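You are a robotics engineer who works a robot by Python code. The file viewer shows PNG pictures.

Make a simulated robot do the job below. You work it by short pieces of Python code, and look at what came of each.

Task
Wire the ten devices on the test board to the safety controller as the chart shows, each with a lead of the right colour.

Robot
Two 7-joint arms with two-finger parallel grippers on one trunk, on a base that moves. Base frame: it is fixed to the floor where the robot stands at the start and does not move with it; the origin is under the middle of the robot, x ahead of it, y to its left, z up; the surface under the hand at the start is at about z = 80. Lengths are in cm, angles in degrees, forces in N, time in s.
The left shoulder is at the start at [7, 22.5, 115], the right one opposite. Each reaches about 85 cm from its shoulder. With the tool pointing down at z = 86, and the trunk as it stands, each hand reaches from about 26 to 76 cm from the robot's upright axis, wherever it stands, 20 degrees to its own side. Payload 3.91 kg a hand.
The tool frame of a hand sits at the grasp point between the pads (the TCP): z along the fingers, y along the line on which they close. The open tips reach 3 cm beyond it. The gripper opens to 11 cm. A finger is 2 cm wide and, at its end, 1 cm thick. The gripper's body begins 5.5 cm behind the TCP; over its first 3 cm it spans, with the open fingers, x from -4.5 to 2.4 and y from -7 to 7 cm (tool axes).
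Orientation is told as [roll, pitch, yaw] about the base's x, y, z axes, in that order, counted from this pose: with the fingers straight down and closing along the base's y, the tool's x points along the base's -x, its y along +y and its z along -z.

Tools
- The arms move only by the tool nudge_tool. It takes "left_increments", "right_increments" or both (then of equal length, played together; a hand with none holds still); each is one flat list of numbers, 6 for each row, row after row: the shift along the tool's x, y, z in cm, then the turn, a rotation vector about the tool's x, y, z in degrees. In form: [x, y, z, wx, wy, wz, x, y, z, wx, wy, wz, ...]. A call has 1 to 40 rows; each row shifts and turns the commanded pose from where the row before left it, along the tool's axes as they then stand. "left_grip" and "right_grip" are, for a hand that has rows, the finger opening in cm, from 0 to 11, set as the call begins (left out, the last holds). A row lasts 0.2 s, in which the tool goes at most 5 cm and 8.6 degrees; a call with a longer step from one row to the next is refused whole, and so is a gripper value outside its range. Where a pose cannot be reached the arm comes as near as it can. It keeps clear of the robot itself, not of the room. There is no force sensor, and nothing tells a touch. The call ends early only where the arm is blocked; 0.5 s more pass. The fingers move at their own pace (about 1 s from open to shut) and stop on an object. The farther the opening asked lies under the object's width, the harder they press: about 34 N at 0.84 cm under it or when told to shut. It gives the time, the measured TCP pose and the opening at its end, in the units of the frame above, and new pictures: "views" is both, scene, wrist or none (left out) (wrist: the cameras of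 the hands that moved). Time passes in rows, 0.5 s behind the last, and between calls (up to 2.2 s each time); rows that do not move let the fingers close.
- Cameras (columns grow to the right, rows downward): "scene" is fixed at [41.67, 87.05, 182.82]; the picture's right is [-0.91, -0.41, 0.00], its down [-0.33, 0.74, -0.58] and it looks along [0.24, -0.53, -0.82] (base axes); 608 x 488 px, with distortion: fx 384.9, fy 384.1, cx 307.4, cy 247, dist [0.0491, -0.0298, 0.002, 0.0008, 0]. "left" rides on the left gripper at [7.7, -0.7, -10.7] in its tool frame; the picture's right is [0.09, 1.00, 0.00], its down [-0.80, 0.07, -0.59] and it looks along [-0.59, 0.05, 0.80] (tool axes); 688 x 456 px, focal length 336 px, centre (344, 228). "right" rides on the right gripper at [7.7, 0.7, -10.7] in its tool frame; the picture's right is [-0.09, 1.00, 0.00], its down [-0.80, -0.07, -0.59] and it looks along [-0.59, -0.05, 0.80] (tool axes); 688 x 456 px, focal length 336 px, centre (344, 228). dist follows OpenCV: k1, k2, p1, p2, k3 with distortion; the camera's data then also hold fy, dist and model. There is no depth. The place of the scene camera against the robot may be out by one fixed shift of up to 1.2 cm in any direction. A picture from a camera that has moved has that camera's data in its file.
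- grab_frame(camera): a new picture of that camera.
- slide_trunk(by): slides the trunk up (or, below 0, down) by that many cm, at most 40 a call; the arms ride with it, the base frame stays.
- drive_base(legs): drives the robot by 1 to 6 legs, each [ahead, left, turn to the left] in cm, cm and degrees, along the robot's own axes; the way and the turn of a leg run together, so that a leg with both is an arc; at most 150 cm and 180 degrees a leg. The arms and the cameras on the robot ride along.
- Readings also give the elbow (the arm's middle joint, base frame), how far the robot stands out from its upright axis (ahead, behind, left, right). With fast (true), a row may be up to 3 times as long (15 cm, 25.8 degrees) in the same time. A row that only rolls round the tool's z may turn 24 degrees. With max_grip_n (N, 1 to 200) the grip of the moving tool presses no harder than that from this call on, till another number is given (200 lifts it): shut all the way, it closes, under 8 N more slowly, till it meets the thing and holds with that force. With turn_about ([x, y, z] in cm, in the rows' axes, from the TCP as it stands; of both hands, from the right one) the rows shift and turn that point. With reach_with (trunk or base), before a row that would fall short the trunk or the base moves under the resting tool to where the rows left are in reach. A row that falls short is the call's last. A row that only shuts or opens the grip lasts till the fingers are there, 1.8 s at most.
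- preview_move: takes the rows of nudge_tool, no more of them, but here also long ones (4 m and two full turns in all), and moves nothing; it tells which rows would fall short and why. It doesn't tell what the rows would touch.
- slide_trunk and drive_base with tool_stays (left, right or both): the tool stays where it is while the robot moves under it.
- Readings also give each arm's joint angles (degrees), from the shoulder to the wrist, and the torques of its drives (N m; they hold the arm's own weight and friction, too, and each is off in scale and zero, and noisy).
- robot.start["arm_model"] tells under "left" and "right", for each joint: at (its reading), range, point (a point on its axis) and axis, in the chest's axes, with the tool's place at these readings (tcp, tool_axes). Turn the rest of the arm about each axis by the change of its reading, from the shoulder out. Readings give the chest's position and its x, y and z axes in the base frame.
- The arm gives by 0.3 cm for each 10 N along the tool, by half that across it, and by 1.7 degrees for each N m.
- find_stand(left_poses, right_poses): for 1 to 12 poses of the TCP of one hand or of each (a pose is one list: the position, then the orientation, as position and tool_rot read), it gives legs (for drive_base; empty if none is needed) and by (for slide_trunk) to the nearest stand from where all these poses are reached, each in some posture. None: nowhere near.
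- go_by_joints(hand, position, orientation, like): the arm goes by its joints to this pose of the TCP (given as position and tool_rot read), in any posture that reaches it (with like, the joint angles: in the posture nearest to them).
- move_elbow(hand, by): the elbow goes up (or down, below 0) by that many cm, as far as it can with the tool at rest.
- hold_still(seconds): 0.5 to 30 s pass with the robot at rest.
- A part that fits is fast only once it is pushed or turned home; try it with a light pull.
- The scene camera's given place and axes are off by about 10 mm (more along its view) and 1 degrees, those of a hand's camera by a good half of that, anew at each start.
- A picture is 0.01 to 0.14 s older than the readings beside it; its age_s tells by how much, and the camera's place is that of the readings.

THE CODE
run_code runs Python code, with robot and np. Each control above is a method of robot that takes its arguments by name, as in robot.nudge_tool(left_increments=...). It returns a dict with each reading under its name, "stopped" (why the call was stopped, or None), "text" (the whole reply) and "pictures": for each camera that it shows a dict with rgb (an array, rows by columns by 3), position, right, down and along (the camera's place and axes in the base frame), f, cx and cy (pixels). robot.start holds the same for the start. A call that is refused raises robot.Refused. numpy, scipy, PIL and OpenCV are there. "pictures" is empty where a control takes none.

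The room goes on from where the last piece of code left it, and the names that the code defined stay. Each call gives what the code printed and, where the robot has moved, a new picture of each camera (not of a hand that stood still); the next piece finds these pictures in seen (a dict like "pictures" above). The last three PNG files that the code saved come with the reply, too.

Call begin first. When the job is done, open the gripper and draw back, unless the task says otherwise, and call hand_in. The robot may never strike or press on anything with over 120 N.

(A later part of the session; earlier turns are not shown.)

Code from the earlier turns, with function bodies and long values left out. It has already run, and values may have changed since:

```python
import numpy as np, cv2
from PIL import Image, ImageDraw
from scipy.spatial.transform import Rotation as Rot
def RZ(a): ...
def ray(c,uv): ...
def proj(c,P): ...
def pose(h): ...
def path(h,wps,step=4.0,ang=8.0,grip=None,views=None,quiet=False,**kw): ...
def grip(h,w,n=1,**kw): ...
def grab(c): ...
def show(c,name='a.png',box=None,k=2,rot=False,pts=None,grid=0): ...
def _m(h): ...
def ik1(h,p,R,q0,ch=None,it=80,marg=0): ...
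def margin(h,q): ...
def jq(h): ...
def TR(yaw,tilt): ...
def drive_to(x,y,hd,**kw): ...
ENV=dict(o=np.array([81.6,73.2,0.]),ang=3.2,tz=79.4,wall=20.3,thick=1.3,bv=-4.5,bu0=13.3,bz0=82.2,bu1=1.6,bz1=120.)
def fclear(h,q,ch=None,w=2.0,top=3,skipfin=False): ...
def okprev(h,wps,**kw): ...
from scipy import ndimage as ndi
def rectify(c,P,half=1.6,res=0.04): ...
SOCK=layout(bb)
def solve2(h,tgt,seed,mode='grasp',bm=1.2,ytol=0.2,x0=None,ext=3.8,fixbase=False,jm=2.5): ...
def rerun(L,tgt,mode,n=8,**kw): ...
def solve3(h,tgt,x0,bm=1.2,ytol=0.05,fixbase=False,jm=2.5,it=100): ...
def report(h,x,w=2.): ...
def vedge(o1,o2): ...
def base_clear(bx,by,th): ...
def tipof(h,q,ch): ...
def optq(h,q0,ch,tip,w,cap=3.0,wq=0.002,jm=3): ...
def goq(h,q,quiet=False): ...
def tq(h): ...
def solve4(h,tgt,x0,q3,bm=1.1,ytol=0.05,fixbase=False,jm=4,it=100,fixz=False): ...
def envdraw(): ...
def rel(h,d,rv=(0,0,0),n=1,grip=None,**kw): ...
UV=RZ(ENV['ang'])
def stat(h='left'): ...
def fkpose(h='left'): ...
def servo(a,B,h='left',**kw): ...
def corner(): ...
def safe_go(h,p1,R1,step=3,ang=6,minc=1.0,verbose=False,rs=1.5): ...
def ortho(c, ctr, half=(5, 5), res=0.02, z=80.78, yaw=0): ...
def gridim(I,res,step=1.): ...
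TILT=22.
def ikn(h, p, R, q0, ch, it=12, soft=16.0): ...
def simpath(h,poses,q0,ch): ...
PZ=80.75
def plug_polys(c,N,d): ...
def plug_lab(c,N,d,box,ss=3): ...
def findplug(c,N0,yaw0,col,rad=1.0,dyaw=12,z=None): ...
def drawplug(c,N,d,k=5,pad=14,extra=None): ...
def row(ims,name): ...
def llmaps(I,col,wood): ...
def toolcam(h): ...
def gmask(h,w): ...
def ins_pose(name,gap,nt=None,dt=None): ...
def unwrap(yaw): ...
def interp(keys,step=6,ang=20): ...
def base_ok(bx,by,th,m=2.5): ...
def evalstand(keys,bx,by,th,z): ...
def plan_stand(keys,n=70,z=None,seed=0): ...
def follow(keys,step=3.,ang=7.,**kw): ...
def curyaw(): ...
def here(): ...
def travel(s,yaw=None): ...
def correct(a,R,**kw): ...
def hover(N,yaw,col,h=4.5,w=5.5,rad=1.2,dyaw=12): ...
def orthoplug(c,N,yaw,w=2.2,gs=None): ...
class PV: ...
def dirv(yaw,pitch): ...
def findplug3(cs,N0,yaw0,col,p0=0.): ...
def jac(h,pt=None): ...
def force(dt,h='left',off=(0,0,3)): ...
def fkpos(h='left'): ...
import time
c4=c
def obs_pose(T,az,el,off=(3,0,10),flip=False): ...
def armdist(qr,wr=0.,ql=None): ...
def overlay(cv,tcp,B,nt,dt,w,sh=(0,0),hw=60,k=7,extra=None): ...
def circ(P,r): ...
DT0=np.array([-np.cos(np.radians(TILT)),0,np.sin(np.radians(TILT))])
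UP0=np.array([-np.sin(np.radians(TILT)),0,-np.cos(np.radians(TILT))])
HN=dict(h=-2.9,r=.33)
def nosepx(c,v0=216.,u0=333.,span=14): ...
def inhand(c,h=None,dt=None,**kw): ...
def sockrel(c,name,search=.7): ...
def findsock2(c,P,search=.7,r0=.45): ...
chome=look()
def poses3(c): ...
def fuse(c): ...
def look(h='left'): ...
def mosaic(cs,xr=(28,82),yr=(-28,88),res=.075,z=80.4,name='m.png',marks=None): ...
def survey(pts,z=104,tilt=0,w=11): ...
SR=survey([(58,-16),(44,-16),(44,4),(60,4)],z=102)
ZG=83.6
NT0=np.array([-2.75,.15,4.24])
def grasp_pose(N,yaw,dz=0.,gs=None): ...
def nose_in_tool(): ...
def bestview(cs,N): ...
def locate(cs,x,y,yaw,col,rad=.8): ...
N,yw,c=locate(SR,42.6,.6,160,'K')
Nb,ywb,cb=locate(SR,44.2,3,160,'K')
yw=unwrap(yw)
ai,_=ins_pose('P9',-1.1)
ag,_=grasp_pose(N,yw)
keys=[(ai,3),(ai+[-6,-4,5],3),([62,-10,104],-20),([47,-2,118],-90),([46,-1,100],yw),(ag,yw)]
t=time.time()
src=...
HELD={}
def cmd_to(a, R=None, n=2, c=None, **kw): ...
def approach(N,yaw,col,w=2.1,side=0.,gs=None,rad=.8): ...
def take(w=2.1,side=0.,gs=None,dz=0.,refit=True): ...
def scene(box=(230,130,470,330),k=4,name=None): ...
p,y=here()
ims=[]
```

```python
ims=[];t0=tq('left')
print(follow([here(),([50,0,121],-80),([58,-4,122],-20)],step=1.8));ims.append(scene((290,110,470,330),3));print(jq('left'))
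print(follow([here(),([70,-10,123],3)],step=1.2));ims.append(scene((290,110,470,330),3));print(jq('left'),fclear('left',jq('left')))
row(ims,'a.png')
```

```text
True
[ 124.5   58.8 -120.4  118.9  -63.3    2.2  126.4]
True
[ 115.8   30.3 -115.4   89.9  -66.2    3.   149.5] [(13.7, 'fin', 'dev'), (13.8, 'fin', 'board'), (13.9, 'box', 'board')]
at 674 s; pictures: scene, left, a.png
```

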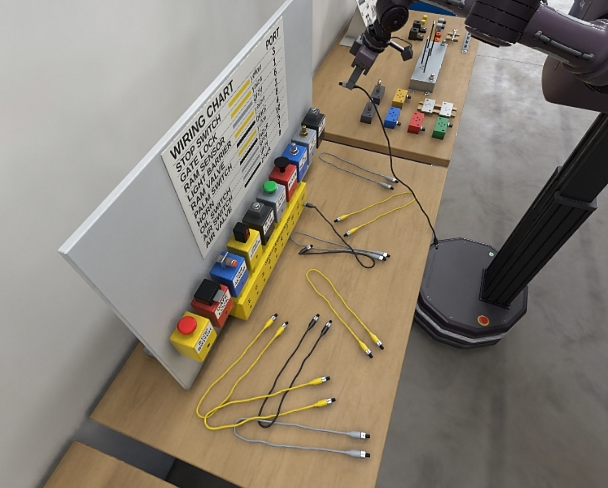

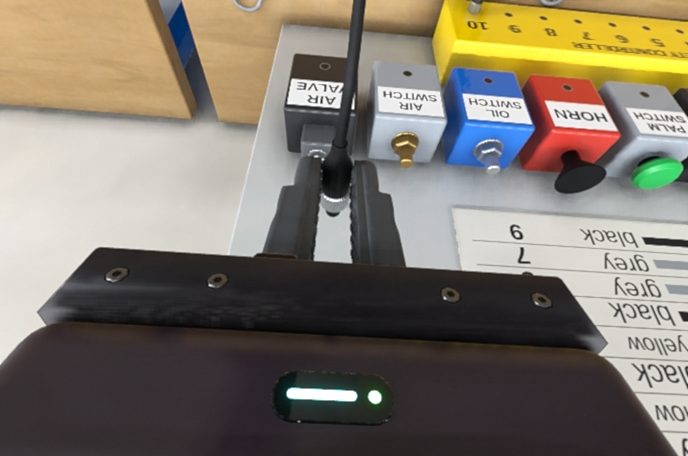

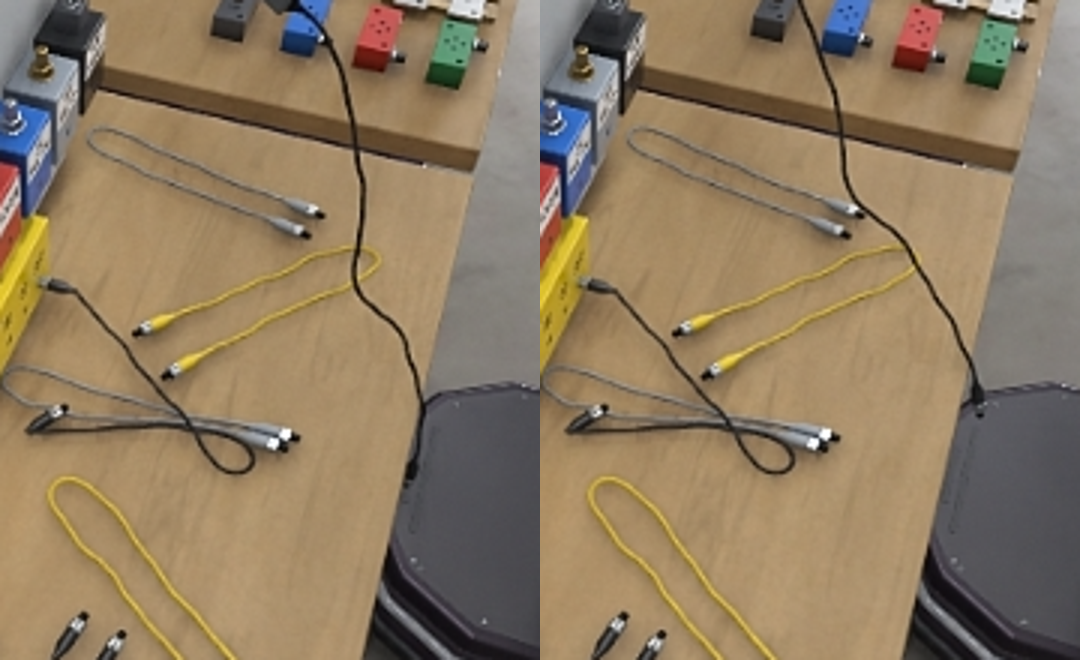

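```python
ims=[]
print(follow([here(),([74,-10,127],3)],step=1.));ims.append(scene((290,110,470,330),3));print(jq('left'))
print(follow([here(),([74,-10,134],3)],step=1.));ims.append(scene((290,110,470,330),3));print(jq('left'),fclear('left',jq('left')))
row(ims,'a.png')
```

```text
True
[ 118.    24.  -116.2   76.6  -67.8   11.   143.4]
True
[ 124.1   21.4 -115.2   71.5  -73.6   16.9  140.5] [(9.6, 'fin', 'board'), (9.7, 'box', 'board'), (11.5, 'body', 'board')]
at 679 s; pictures: scene, left, a.png
```

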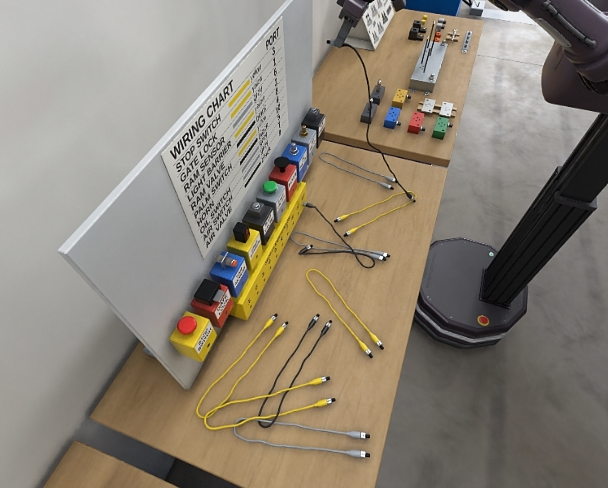

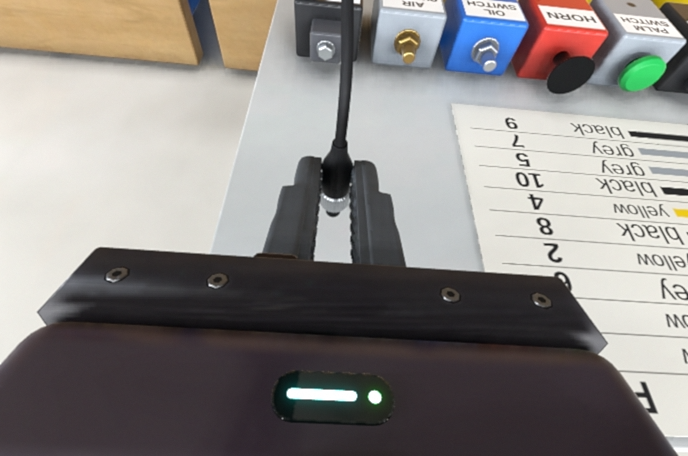

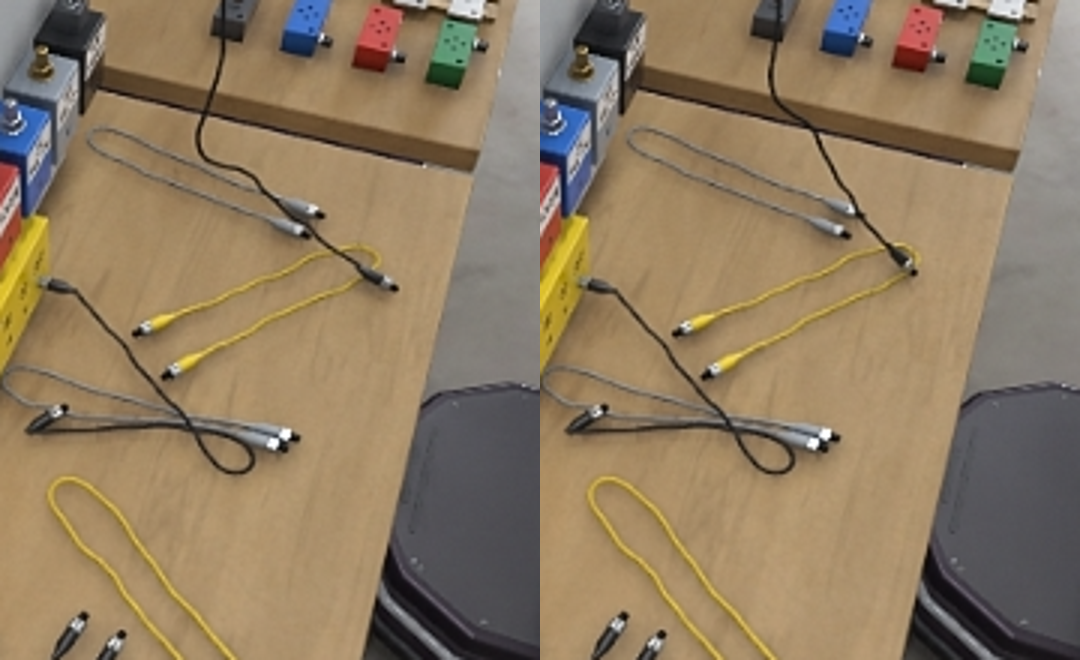

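```python
ims=[]
for P in([73,-13,118],[72,-13,104],[70,-4,96]):
    print(follow([here(),(P,3)],step=1.5),fclear('left',jq('left'),top=1));ims.append(scene((290,130,460,310),3))
row(ims,'a.png')
```

```text
True [(7.8, 'fin', 'dev')]
True [(5.5, 'fin', 'dev')]
True [(7.1, 'fin', 'dev')]
at 690 s; pictures: scene, left, a.png
```

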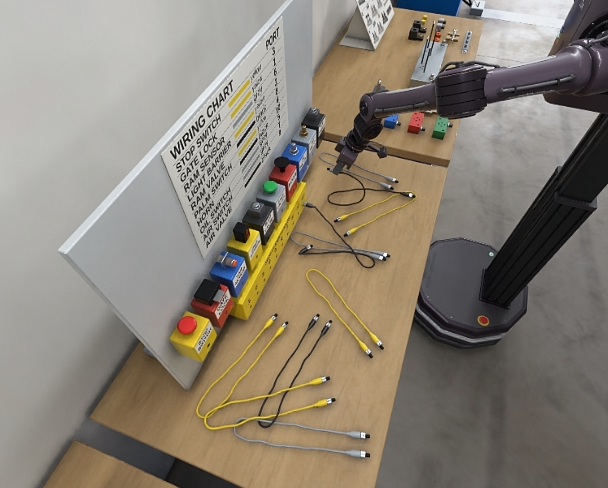

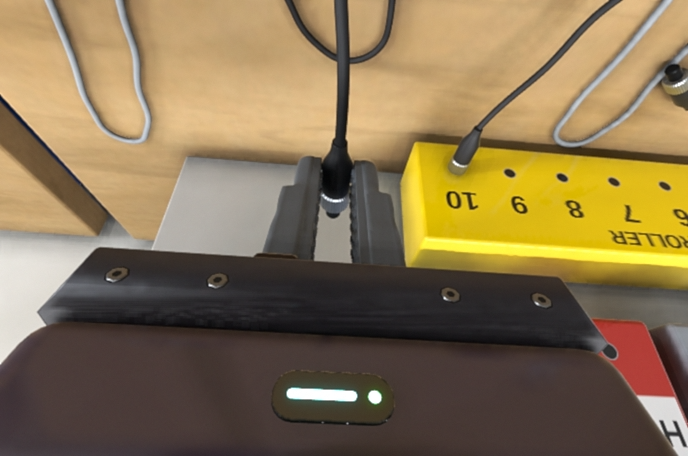

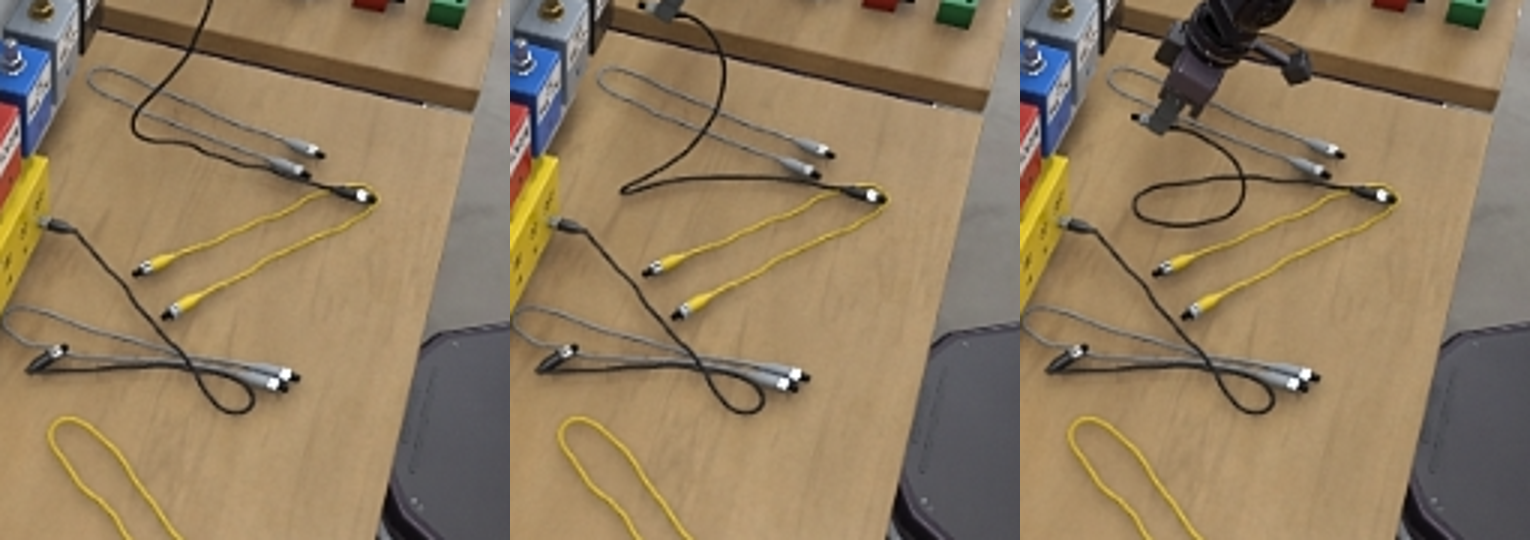

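```python
src='''
DONE={'P10':'K'}
def nose_err(c,name,nt,meas=True):
    s=sockrel(c,name) if meas else None;S=SOCK[name] if s is None else s[0]
    return UV.T@(S-c['tcp']-c['B']@nt),s is not None
def pre(name,gap=3.0,up=4.,back=3.):
    a,R=ins_pose(name,gap,HELD['nt'],DT0);p,y=here();v=a-UV[:,0]*back+[0,0,up]
    return follow([(p,y),(v,ENV['ang']),(a,ENV['ang'])],step=2.2,ang=7)
def insert(name,bias=(0,0),release=True):
    nt=HELD['nt'];ims=HELD['ims']=[];R=TR(ENV['ang'],TILT);box=(285,125,385,250);bias=np.r_[0,bias]
    c=look();n2,px,s=inhand(c,HELD['h']);dpx=px-HELD['px'];ims.append(show(c,None,box=box,k=3.2,pts=[px]))
    if s>25 and np.abs(dpx).max()>2.2: print('NOSE MOVED',dpx);return False
    e,ok=nose_err(c,name,nt);print('e1',e.round(2),ok,'dpx',dpx.round(1))
    if not ok: return False
    rv=np.degrees(Rot.from_matrix(R@c['B'].T).as_rotvec());rv*=np.linalg.norm(rv)>.5
    rel('left',UV@(e+bias-[2.0,0,0])-np.cross(np.radians(rv),c['B']@nt),rv,n=2);ta=tq('left')
    c=look();e,ok=nose_err(c,name,nt);print('e2',e.round(2),ok)
    if not ok or np.abs(e[1:]+bias[1:]).max()>.45: return False
    e=e+bias;e[1:]*=.7;e[0]=(e[0]+2.0)/2
    rel('left',UV@(e-[.5,0,0]),n=2);t0=(ta+tq('left'))/2;c=look();ims.append(show(c,None,box=box,k=3.2))
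    def stp(d,n=1):
        rel('left',UV@[d,0,0],n=n);c=look();F=UV.T@force(tq('left')-t0,off=nt);dep=-nose_err(c,name,nt,False)[0][0];return F,dep,c
    F,dep,c=stp(1.5,6);print(' half',F.round(1),round(dep,2))
    if F[0]<-10.5 or (dep<.25 and F[0]<-7):
        ims.append(show(c,None,box=box,k=3.2));stp(-4,4);print('BLOCKED');return False
    F,dep,c=stp(1.15,3);print(' home',F.round(1),round(dep,2));cmd=2.15
    if dep<.9 and F[0]>-17: F,dep,c=stp(.35);cmd+=.35;print(' more',F.round(1),round(dep,2))
    ims.append(show(c,None,box=box,k=3.2));d0=dep
    F,dep,c=stp(1.2-cmd,2);z=1.2-F[0]*-1/14*1;cmd=1.2;print(' slack',F.round(1),round(dep,2));d1=dep
    d=-.3+min(0,F[0])/14;F,dep,c=stp(d);cmd+=d;print(' pull',F.round(1),round(dep,2))
    if F[0]<2.8: F,dep,c=stp(-.15);cmd-=.15;print(' pull',F.round(1),round(dep,2))
    good=F[0]>2.5 and (dep+d1+d0)/3>.88 and dep>.8
    F,dep,c=stp(1.7-cmd,2);F2,dep2,c=stp(min(0,F[0]+1)/14);print(' press',F.round(1),'rest',F2.round(1),round(dep2,2),'OK' if good else 'NOT SURE')
    if good and release: letgo(name)
    return good
def letgo(name):
    grip('left',2.5);p,B=pose('left');rel('left',-B[:,2]*5,n=3);c=look();u=proj(c,SOCK[name]-UV[:,0]*2)
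    HELD['ims'].append(show(c,None,box=(u[0]-50,u[1]-62,u[0]+50,u[1]+63),k=3.2));DONE[name]=HELD['col']
'''
open('lib19.py','w').write(src);exec(src)
if pre('P9'): print(insert('P9'))
row(HELD['ims'],'a.png')
```

```text
e1 [ 3.03  0.08 -0.18] True dpx [-0.8 -1.9]
e2 [ 1.91 -0.05 -0.01] True
 half [-11.1  -2.6  -7. ] -0.1
BLOCKED
False
at 699 s; pictures: scene, left, a.png
```

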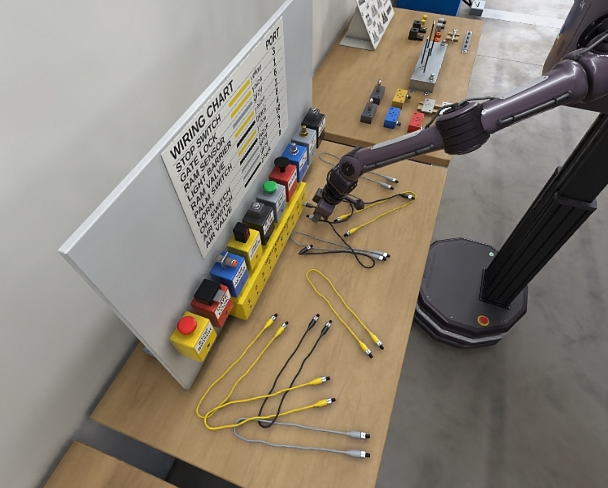

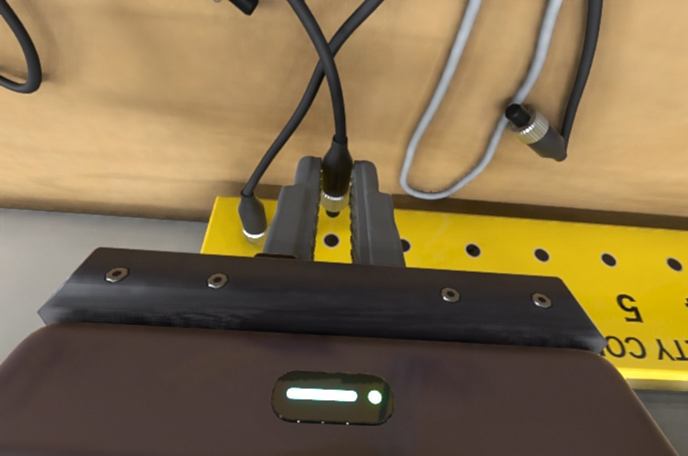

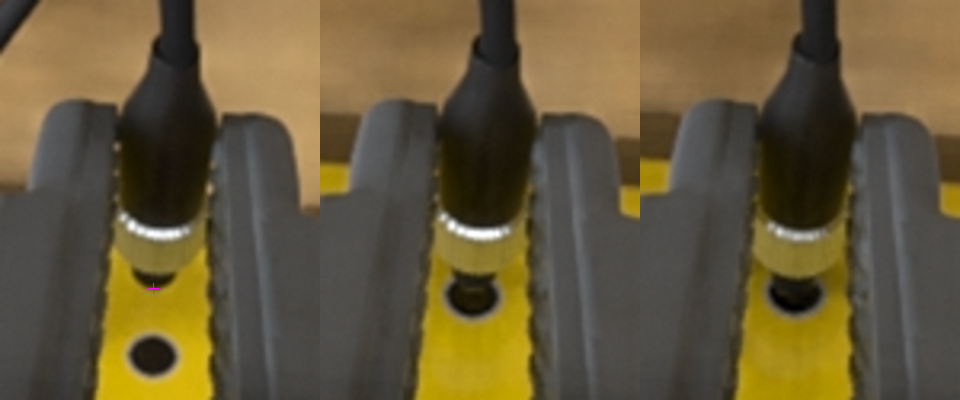

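```python
c=look();print(inhand(c,HELD['h']),nose_err(c,'P9',HELD['nt']),c['w'])
box=(300,125,370,250)
row([show(c4,None,box=box,k=7,grid=10),show(c,None,box=box,k=7,grid=10),HELD['ims'][1].resize((700,875),Image.BICUBIC).crop((105,0,595,875)),HELD['ims'][2].resize((700,875),Image.BICUBIC).crop((105,0,595,875))],'a.png')
print(np.degrees(Rot.from_matrix(c['B']@TR(ENV['ang'],TILT).T).as_rotvec()))
```

```text
(array([-2.8 ,  0.1 ,  4.28]), array([331.92, 216.82]), np.float64(115.78877647058835)) (array([2.96, 0.01, 0.18]), True) 1.34
[-0.02 -0.01  0.09]
at 699 s; pictures: a.png
```

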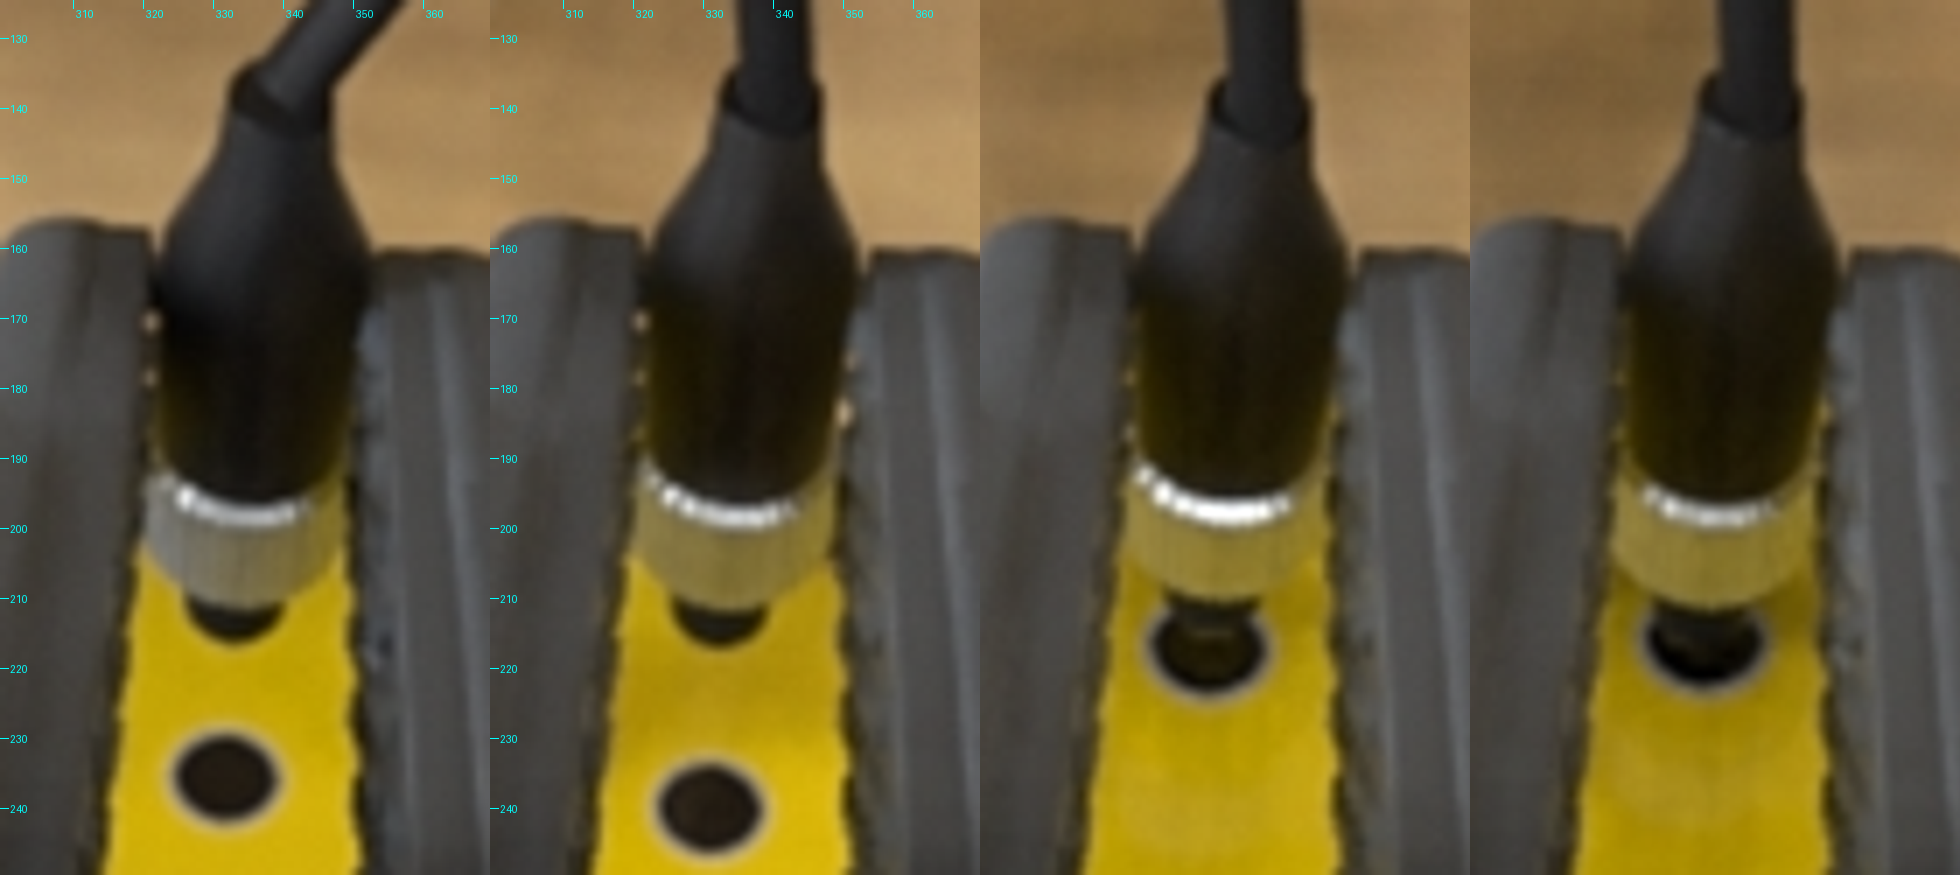

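```python
src='''
def renose(c):
    px,s=nosepx(c,v0=HELD['px'][1],span=9)
    if s<18: return None
    n0=HELD['nt'];o,d=ray(c,px);o=c['B'].T@(o-c['tcp']);d=c['B'].T@d
    t=((n0-o)@DT0)/(d@DT0);n=o+d*t-UP0*HN['r'];return n,px,np.degrees((n-n0)@UP0/3.3)
def arcsock(c,P,r0=.455,search=.4):
    res=.04;I,X,uv=rectify(c,P,search+.8,res);Gs=ndi.gaussian_filter(I.astype(float).max(2),.7);m=Gs.shape[0]//2
    th=np.radians(np.linspace(-165,-15,21));ctr=np.array([m,m],float);S=lambda ct,rs:ndi.map_coordinates(Gs,[ct[0]+np.outer(np.sin(th),rs),ct[1]+np.outer(np.cos(th),rs)],order=1,mode='nearest')
    k=int(search/res);best=max(((np.diff(S(ctr+[i,j],np.array([r0-.08,r0+.07])/res),axis=1).clip(-30,60).mean(),i,j) for i in range(-k,k+1) for j in range(-k,k+1)))
    ctr+=best[1:];rs=np.arange(r0-.16,r0+.13,.01)/res
    for it in range(3):
        gr=np.gradient(S(ctr,rs),axis=1);w=np.maximum(gr-.5*gr.max(1,keepdims=True),0);e=(w*rs).sum(1)/np.maximum(w.sum(1),1e-6)-r0/res
        A=np.c_[np.sin(th),np.cos(th)];s=np.linalg.lstsq(A,e,rcond=None)[0];ctr+=s;rms=np.std(e-A@s)*res
    Pn=np.array([ndi.map_coordinates(X[...,k],ctr[:,None],order=1)[0] for k in range(3)])
    return (Pn,rms,best[0]) if rms<.04 and best[0]>12 else None
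def insert(name,bias=(0,0),release=True,tries=3):
    ims=HELD['ims']=[];R=TR(ENV['ang'],TILT);box=(295,125,375,250);bias=np.r_[0,bias];cs=HELD['cs']=[]
    def lk(keep=True):
        c=look();cs.append(c)
        if keep: ims.append(show(c,None,box=box,k=3.2))
        return c
    def stp(d,n=1,keep=False):
        rel('left',UV@(np.array([d,0,0]) if np.isscalar(d) else d),n=n);c=lk(keep);F=UV.T@force(tq('left')-t0,off=nt);dep=-nose_err(c,name,nt,False)[0][0];return F,dep,c
    c=lk();r=renose(c);nt=HELD['nt'] if r is None else r[0];pit=0 if r is None else r[2]
    if abs(pit)>9: print('NOSE MOVED',r);return False
    e,ok=nose_err(c,name,nt);print('e1',e.round(2),ok,'pitch',None if r is None else round(pit,1))
    if not ok: return False
    if abs(pit)>2: R=TR(ENV['ang'],TILT-np.clip(pit,-5,5)*.7)
    rv=np.degrees(Rot.from_matrix(R@c['B'].T).as_rotvec());rv*=np.linalg.norm(rv)>.6
    rel('left',UV@(e+bias-[2.0,0,0])-np.cross(np.radians(rv),c['B']@nt),rv,n=2);du=0.
    for tr in range(tries):
        ta=tq('left');c=lk(False);r=renose(c);nt=nt if r is None else r[0];e,ok=nose_err(c,name,nt);print('e2',e.round(2),ok,None if r is None else round(r[2],1))
        if not ok or np.abs(e[1:]+bias[1:]).max()>.6: return False
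        S=c['tcp']+c['B']@nt+UV@e;g=e[0]
        rel('left',UV@(e+bias-[.7,0,0]),n=2);t0=(ta+tq('left'))/2;c=lk();a=arcsock(c,S);e=UV.T@((S if a is None else a[0])-c['tcp']-c['B']@nt);print('e3',e.round(2),a and (round(a[1],3),round(a[2])))
        if a is not None: S=a[0]
        g=(e[0]+.7)/2;e=(e+bias)*.7;e[0]=g-.45;rel('left',UV@e,n=1)
        F,dep,c=stp(.8,3,True);print(' touch',F.round(1),round(dep,2));cmd=.35
        if F[0]>-3.5 and dep>.02: F,dep,c=stp(.6,2);cmd=.95;print(' half',F.round(1),round(dep,2))
        elif F[0]>-6: F,dep,c=stp(.3,1);cmd=.65;print(' half',F.round(1),round(dep,2))
        if dep>.22 and F[0]>-11: break
        a=arcsock(c,S+UV@[0,0,0],search=.5)
        if a is not None:
            o=c['position'];Np=c['tcp']+c['B']@nt;d=a[0]-o;e=UV.T@(o+d*((Np-o)@UV[:,0])/(d@UV[:,0])-Np);print(' blocked, hole at',e.round(2))
            k=np.linalg.norm(e[1:]);bias=bias+np.r_[0,e[1:]]*max(0,k-.04)/max(k,1e-6)
        else: print(' blocked, hole hidden');bias=bias+[0,0,-.2]
        ims.append(show(c,None,box=box,k=3.2));stp(-2-cmd,3)
    else: print('BLOCKED');stp(-1);return False
    F,dep,c=stp(2.15-cmd,4);print(' home',F.round(1),round(dep,2));cmd=2.15
    if dep<.9 and F[0]>-17: F,dep,c=stp(.4);cmd+=.4;print(' more',F.round(1),round(dep,2))
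    ims.append(show(c,None,box=box,k=3.2));d0=dep
    F,dep,c=stp(1.2-cmd,2);cmd=1.2;print(' slack',F.round(1),round(dep,2));d1=dep
    d=-.3+min(0,F[0])/14;F,dep,c=stp(d);cmd+=d;print(' pull',F.round(1),round(dep,2))
    for i in range(2):
        if F[0]<2.8 and dep>.8: F,dep,c=stp(-.15);cmd-=.15;print(' pull',F.round(1),round(dep,2))
    good=F[0]>2.5 and (dep+d1+d0)/3>.88 and dep>.78
    F,dep,c=stp(1.7-cmd,2);F2,dep2,c=stp(min(0,F[0]+1)/14);print(' press',F.round(1),'rest',F2.round(1),round(dep2,2),'OK' if good else 'NOT SURE')
    if good and release: letgo(name)
    return good
'''
open('lib20.py','w').write(src);exec(src)
print(arcsock(fuse(c4),SOCK['P10']),sockrel(fuse(c4),'P10')[0])
print(insert('P9'));row(HELD['ims'],'a.png')
```

```text
(array([78.57,  6.76, 84.32]), np.float64(0.0035128593104064815), np.float64(60.0)) [78.57  6.76 84.32]
e1 [2.96 0.07 0.15] True pitch 0.5
e2 [ 2.09 -0.04  0.  ] True 0.5
e3 [ 0.69 -0.04 -0.04] (np.float64(0.005), 60)
 touch [-0.6 -0.5 -2.3] 0.22
 half [-3.3 -0.6 -5.8] 0.53
 home [-4.9 -0.9 -9.6] 1.01
 slack [ 5.7  0.9 -5.4] 0.91
 pull [ 8.   1.2 -5. ] 0.91
 press [-0.3 -0.7 -5.3] rest [-0.8 -0.5 -4.7] 0.88 OK
True
at 710 s; pictures: scene, left, a.png
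```

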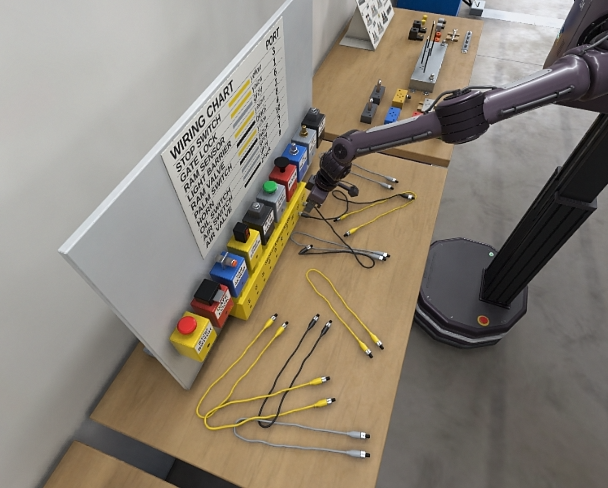

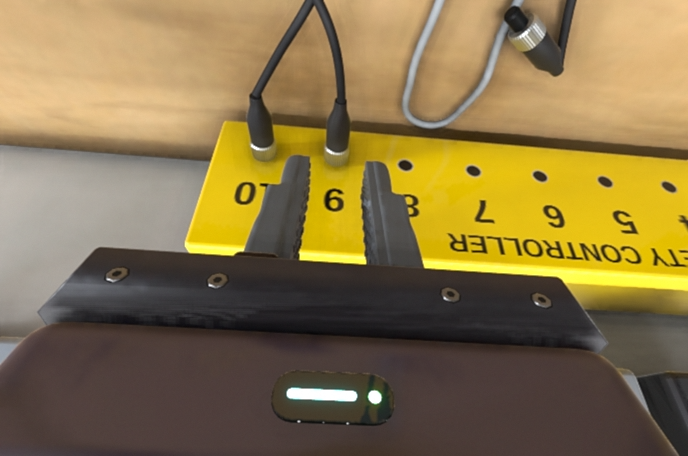

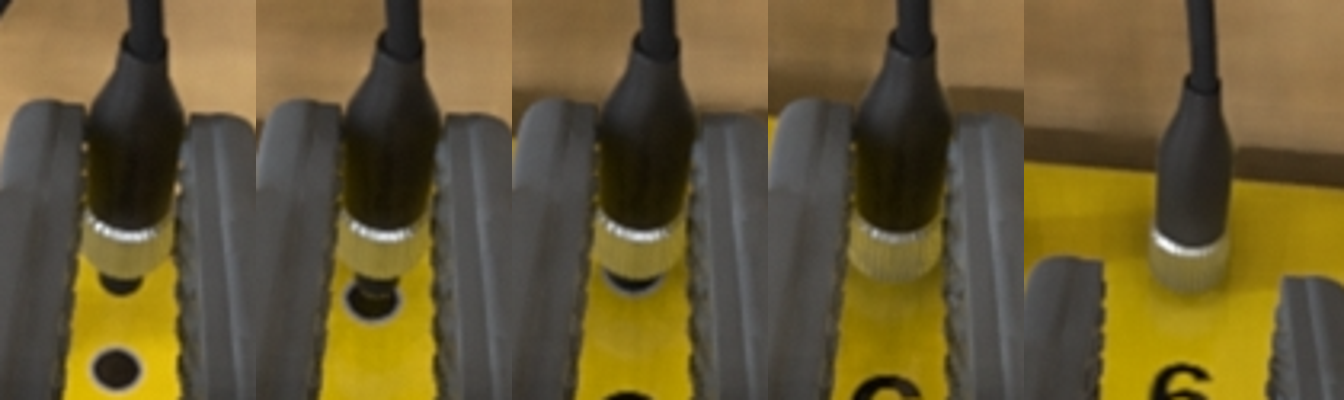

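```python
def fitseat(c,name,col):
    # fit depth of a seated plug from its tail/nut edges along the axis
    u=UV[:,0];S=SOCK[name];s=np.arange(-1.,6,.02)
    P=np.array([S-u*t+[0,0,.0] for t in s]);return P
p,y=here();P=SOCK['P9']*.5+SOCK['P10']*.5
ims=[]
for wp in[(P+UV@[-7.5,0,5],TR(3,8)),(P+UV@[-9,-4,4],TR(35,15))]:
    q,e=ik1('left',*wp,jq('left'));print(e,margin('left',q),fclear('left',q,w=6))
    if fclear('left',q,w=6)[0][0]>1.2 and okprev('left',[wp])[0]:
        path('left',[wp],step=2,grip=6,quiet=True);c=look();u=proj(c,P-UV[:,0]*2);I=show(c,None,box=(u[0]-85,u[1]-70,u[0]+85,u[1]+70),k=5);D=ImageDraw.Draw(I)
        for k in('P9','P10'):
            for _,l,H in plug_polys(c,SOCK[k]+UV[:,0]*1.1,UV[:,0]):
                if l>1: D.line([tuple(q) for q in (np.r_[H,H[:1]]-np.round([u[0]-85,u[1]-70])+.5)*5],fill=(255,0,255))
        ims.append(I)
row(ims,'a.png')
```

```text
0.01123588664955535 21.304181032412675 [(3.3, 'box', 'dev'), (4.5, 'j6', 'dev'), (5.4, 'body', 'dev')]
0.012527253373275071 30.093180415178864 [(5.0, 'fin', 'table'), (5.2, 'fin', 'ctrl'), (5.4, 'body', 'dev')]
at 713 s; pictures: scene, left, a.png
```

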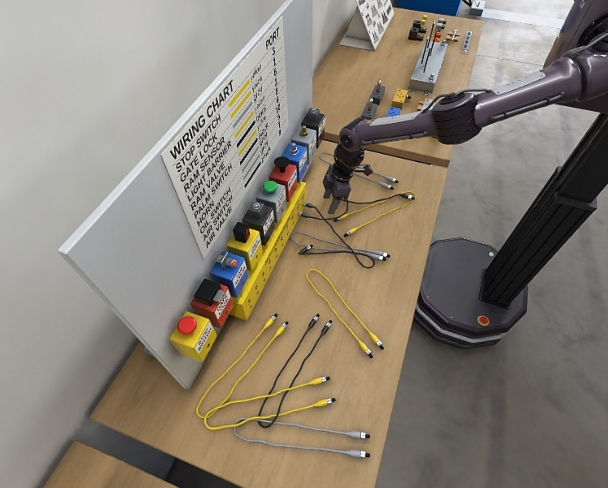

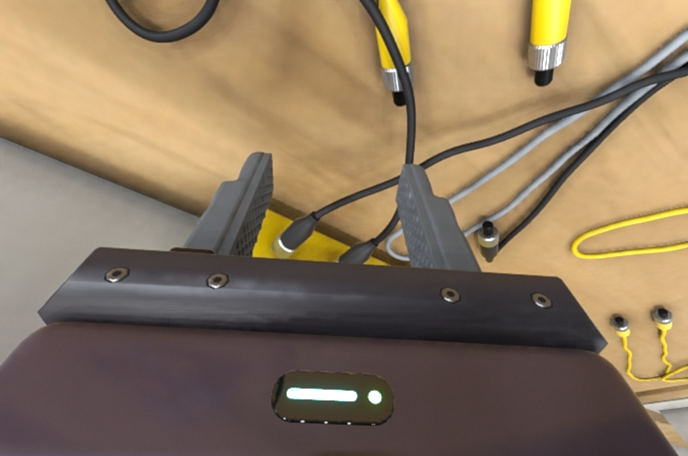

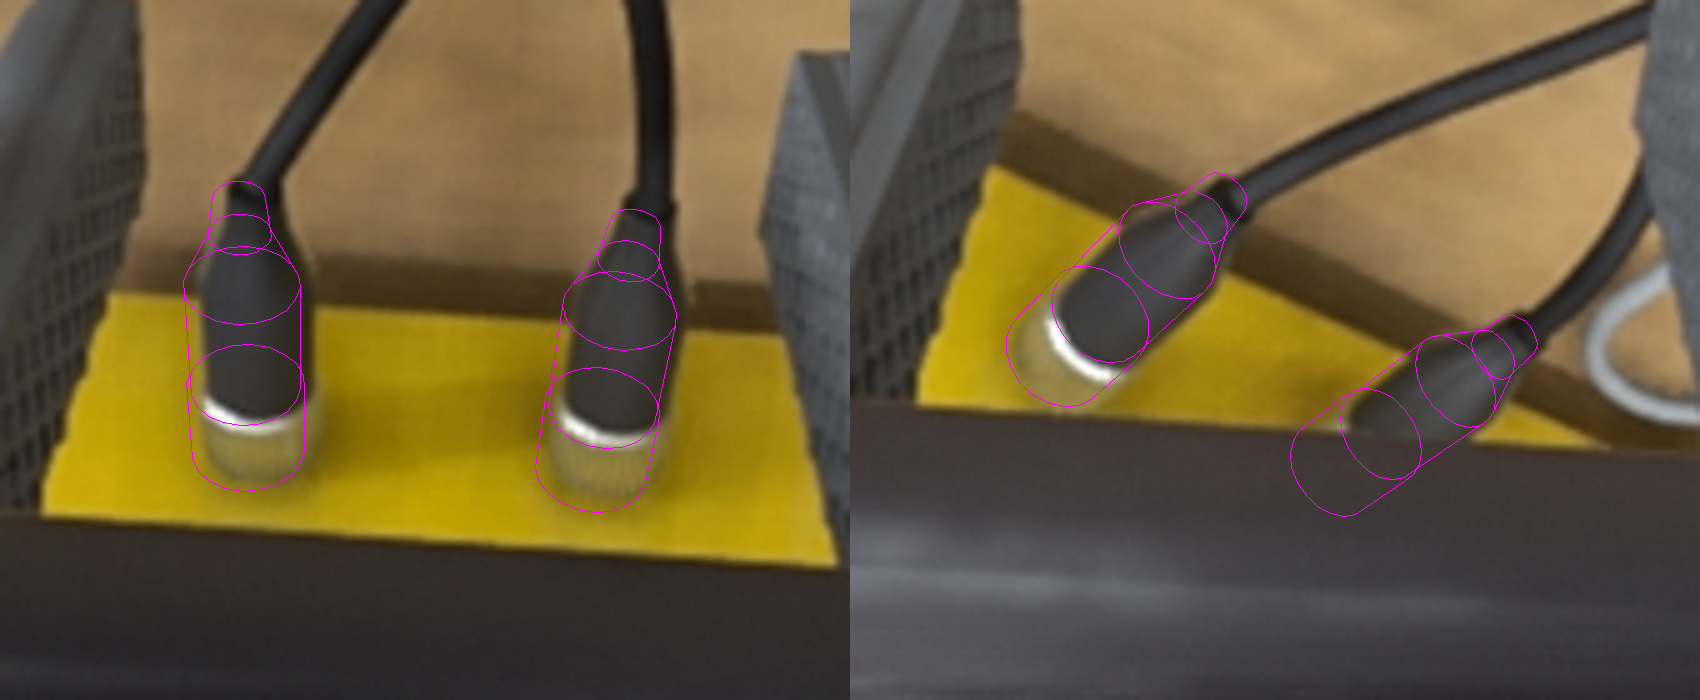

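```python
a,R=ins_pose('P9',-.9,NT0,DT0);a=a+UV@[0,.1,0]
path('left',[(a-R[:,2]*5,R)],step=2,grip=2.5,quiet=True);cmd_to(a-R[:,2]*1.5,R);cmd_to(a,R);t0=tq('left');c=look()
ims=[show(c,None,box=(295,125,475,250),k=3.2)];print(grip('left',0),UV.T@force(tq('left')-t0,off=NT0));nt=NT0
def s8(c):
    s=sockrel(c,'P8');return (UV.T@(s[0]+SOCK['P9']-SOCK['P8']-c['tcp']-c['B']@nt)).round(2),s[1][0].round(1)
for d in(0,.5,.5,.4,.3,.3):
    if d: rel('left',UV@[d,0,0],n=2)
    c=look();F=UV.T@force(tq('left')-t0,off=nt);print(d,F.round(1),(tq('left')-t0).round(2),s8(c),np.degrees(Rot.from_matrix(c['B']@R.T).as_rotvec()).round(1))
    if np.linalg.norm(F)>22: break
ims.append(show(c,None,box=(295,125,475,250),k=3.2));row(ims,'a.png')
```

```text
1.37 [0.08 0.24 0.63]
0 [0.1 0.2 0.6] [-0.72 -0.88 -0.27 -0.08 -0.08  0.09  0.  ] (array([-1.03,  0.02,  0.11]), array([419.8, 208.8])) [-0.2  0.1 -0. ]
0.5 [-3.5 -0.4 -5.2] [ 3.64 -1.67 -0.51 -4.4   0.92 -0.96  0.03] (array([-1.04,  0.01,  0.08]), array([419.6, 208.4])) [-0.3  0.6  0.1]
0.5 [-5.8  0.3 -4.1] [ 4.93 -2.75  1.   -4.17  1.2  -1.19  0.  ] (array([-1.08,  0.01,  0.07]), array([419.7, 207.5])) [-0.2  0.9  0.1]
0.4 [-5.6  0.7 -7.4] [ 6.11 -3.64 -0.27 -5.82  1.37 -1.41  0.06] (array([-1.09,  0.  ,  0.08]), array([419.7, 207.5])) [-0.3  1.1  0.1]
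0.3 [-5.2  0.7 -9.1] [ 7.05 -3.25 -0.41 -6.18  1.44 -1.5   0.02] (array([-1.04,  0.02,  0.04]), array([419.6, 207.5])) [-0.2  1.2  0.2]
0.3 [ -4.6   1.9 -10.9] [ 8.82 -3.89  1.91 -5.5   1.84 -1.32 -0.03] (array([-1.07, -0.  ,  0.06]), array([419.5, 207.7])) [-0.1  1.   0.6]
at 720 s; pictures: scene, left, a.png
```

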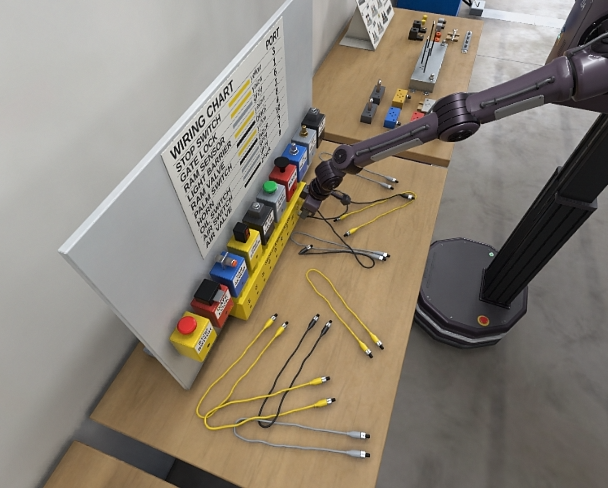

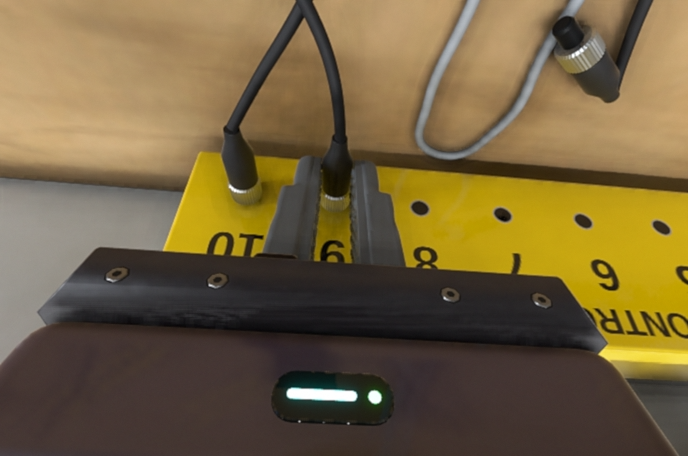

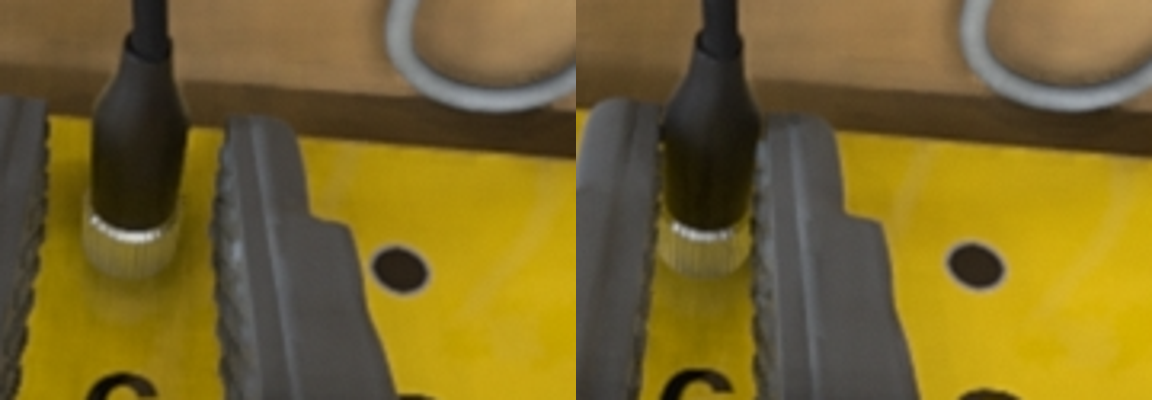

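```python
print(jq('left'),sockrel(fuse(chome),'P9')[1][0])
for d in(-1.,-.6,-.3):
    rel('left',UV@[d,0,0],n=2);F=UV.T@force(tq('left')-t0,off=nt);print(F.round(1))
    if F[0]>-1.5: break
letgo('P9')
p,y=here();follow([(p,y),([55,0,102],3)])
print(base_ok(23,-4,3))
drive_to(10,-4,3);drive_to(23,-4,3,tool_stays='left');print(pose('left')[0],jq('left'))
```

```text
[  63.    14.4 -144.8   13.4  -15.5   27.9  137.8] [419.81 206.67]
[ 3.   3.4 -6.9]
False
base [ 9.95 -4.24  3.  ]
base [22.85 -4.02  2.9 ]
[ 54.75  23.89 102.35] [  79.1   80.6 -119.2  134.5  -40.   -42.8  124.8]
at 733 s; pictures: scene, right, left
```

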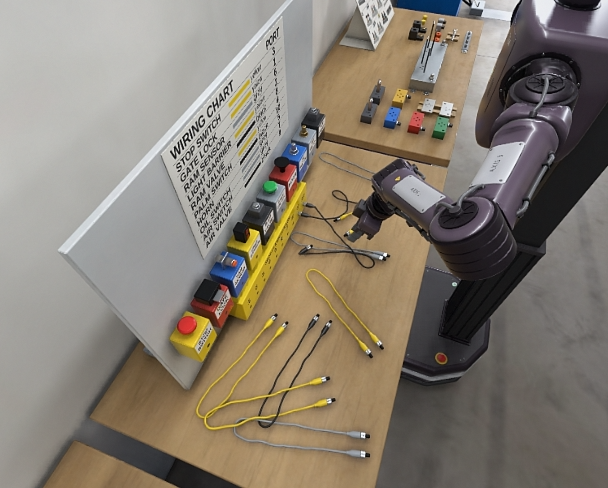

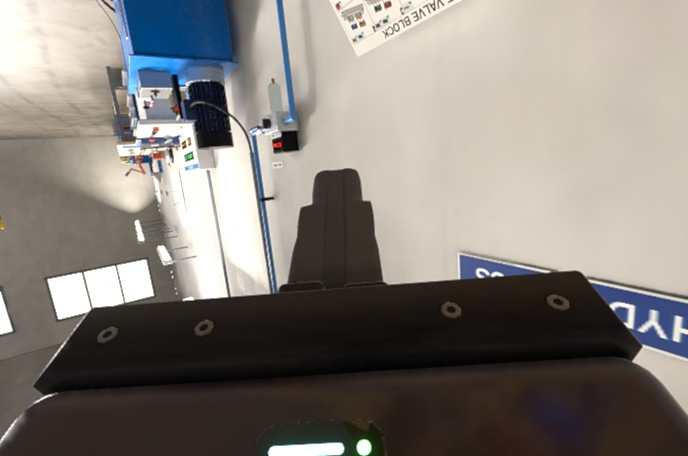

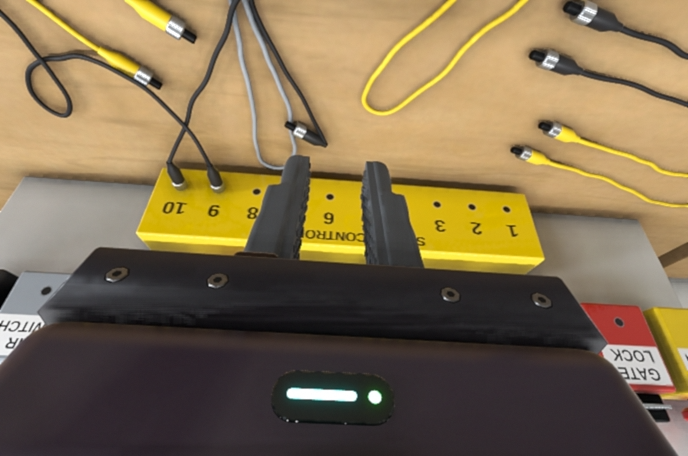

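```python
a,R=ins_pose('P9',-1.0,NT0,DT0);a=a+UV@[0,.1,0]
follow([here(),(a-R[:,2]*6-UV[:,0]*2,3),(a-R[:,2]*4,3)],grip=2.5);cmd_to(a-R[:,2]*1.5,R);cmd_to(a,R);t0=tq('left');c=look();print(jq('left'))
ims=[show(c,None,box=(295,125,475,250),k=3.2)];print(grip('left',0),UV.T@force(tq('left')-t0,off=NT0));nt=NT0;s=0
for d in(0,.5,.4,.3,.3,.3):
    if d: rel('left',UV@[d,0,0],n=2);s+=d
    c=look();F=UV.T@force(tq('left')-t0,off=nt);print(round(s,2),F.round(1),s8(c),np.degrees(Rot.from_matrix(c['B']@R.T).as_rotvec()).round(1))
    if F[0]<-19: break
ims.append(show(c,None,box=(295,125,475,250),k=3.2))
rel('left',UV@[F[0]/14,0,0],n=2);c=look();F=UV.T@force(tq('left')-t0,off=nt);print(F.round(1),s8(c));ims.append(show(c,None,box=(295,125,475,250),k=3.2))
row(ims,'a.png')
```

```text
[  66.2   25.6 -112.1   75.2  -37.1  -29.   133.9]
1.35 [-1.17  0.51  2.96]
0 [-1.2  0.5  3. ] (array([-1.13, -0.01, -0.07]), array([419.6, 205.4])) [-0.5 -0.1 -0.1]
0.5 [-7.2 -0.7  3.8] (array([-1.12, -0.  , -0.08]), array([419.6, 205.2])) [-0.6  0.4 -0.3]
0.9 [-13.7  -0.    4.9] (array([-1.06,  0.02, -0.12]), array([419.7, 204.9])) [-0.4  0.8 -0.3]
1.2 [-17.6  -0.3   5.5] (array([-1.13,  0.  , -0.02]), array([419.8, 205.4])) [-0.4  1.2 -0.5]
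1.5 [-20.3  -1.2   5.9] (array([-1.14, -0.  ,  0.  ]), array([419.7, 205.3])) [-0.1  1.4 -0.3]
[ 1.5 -1.2 -7.8] (array([-1.09,  0.  , -0.05]), array([419.5, 205.9]))
at 743 s; pictures: scene, left, a.png
```

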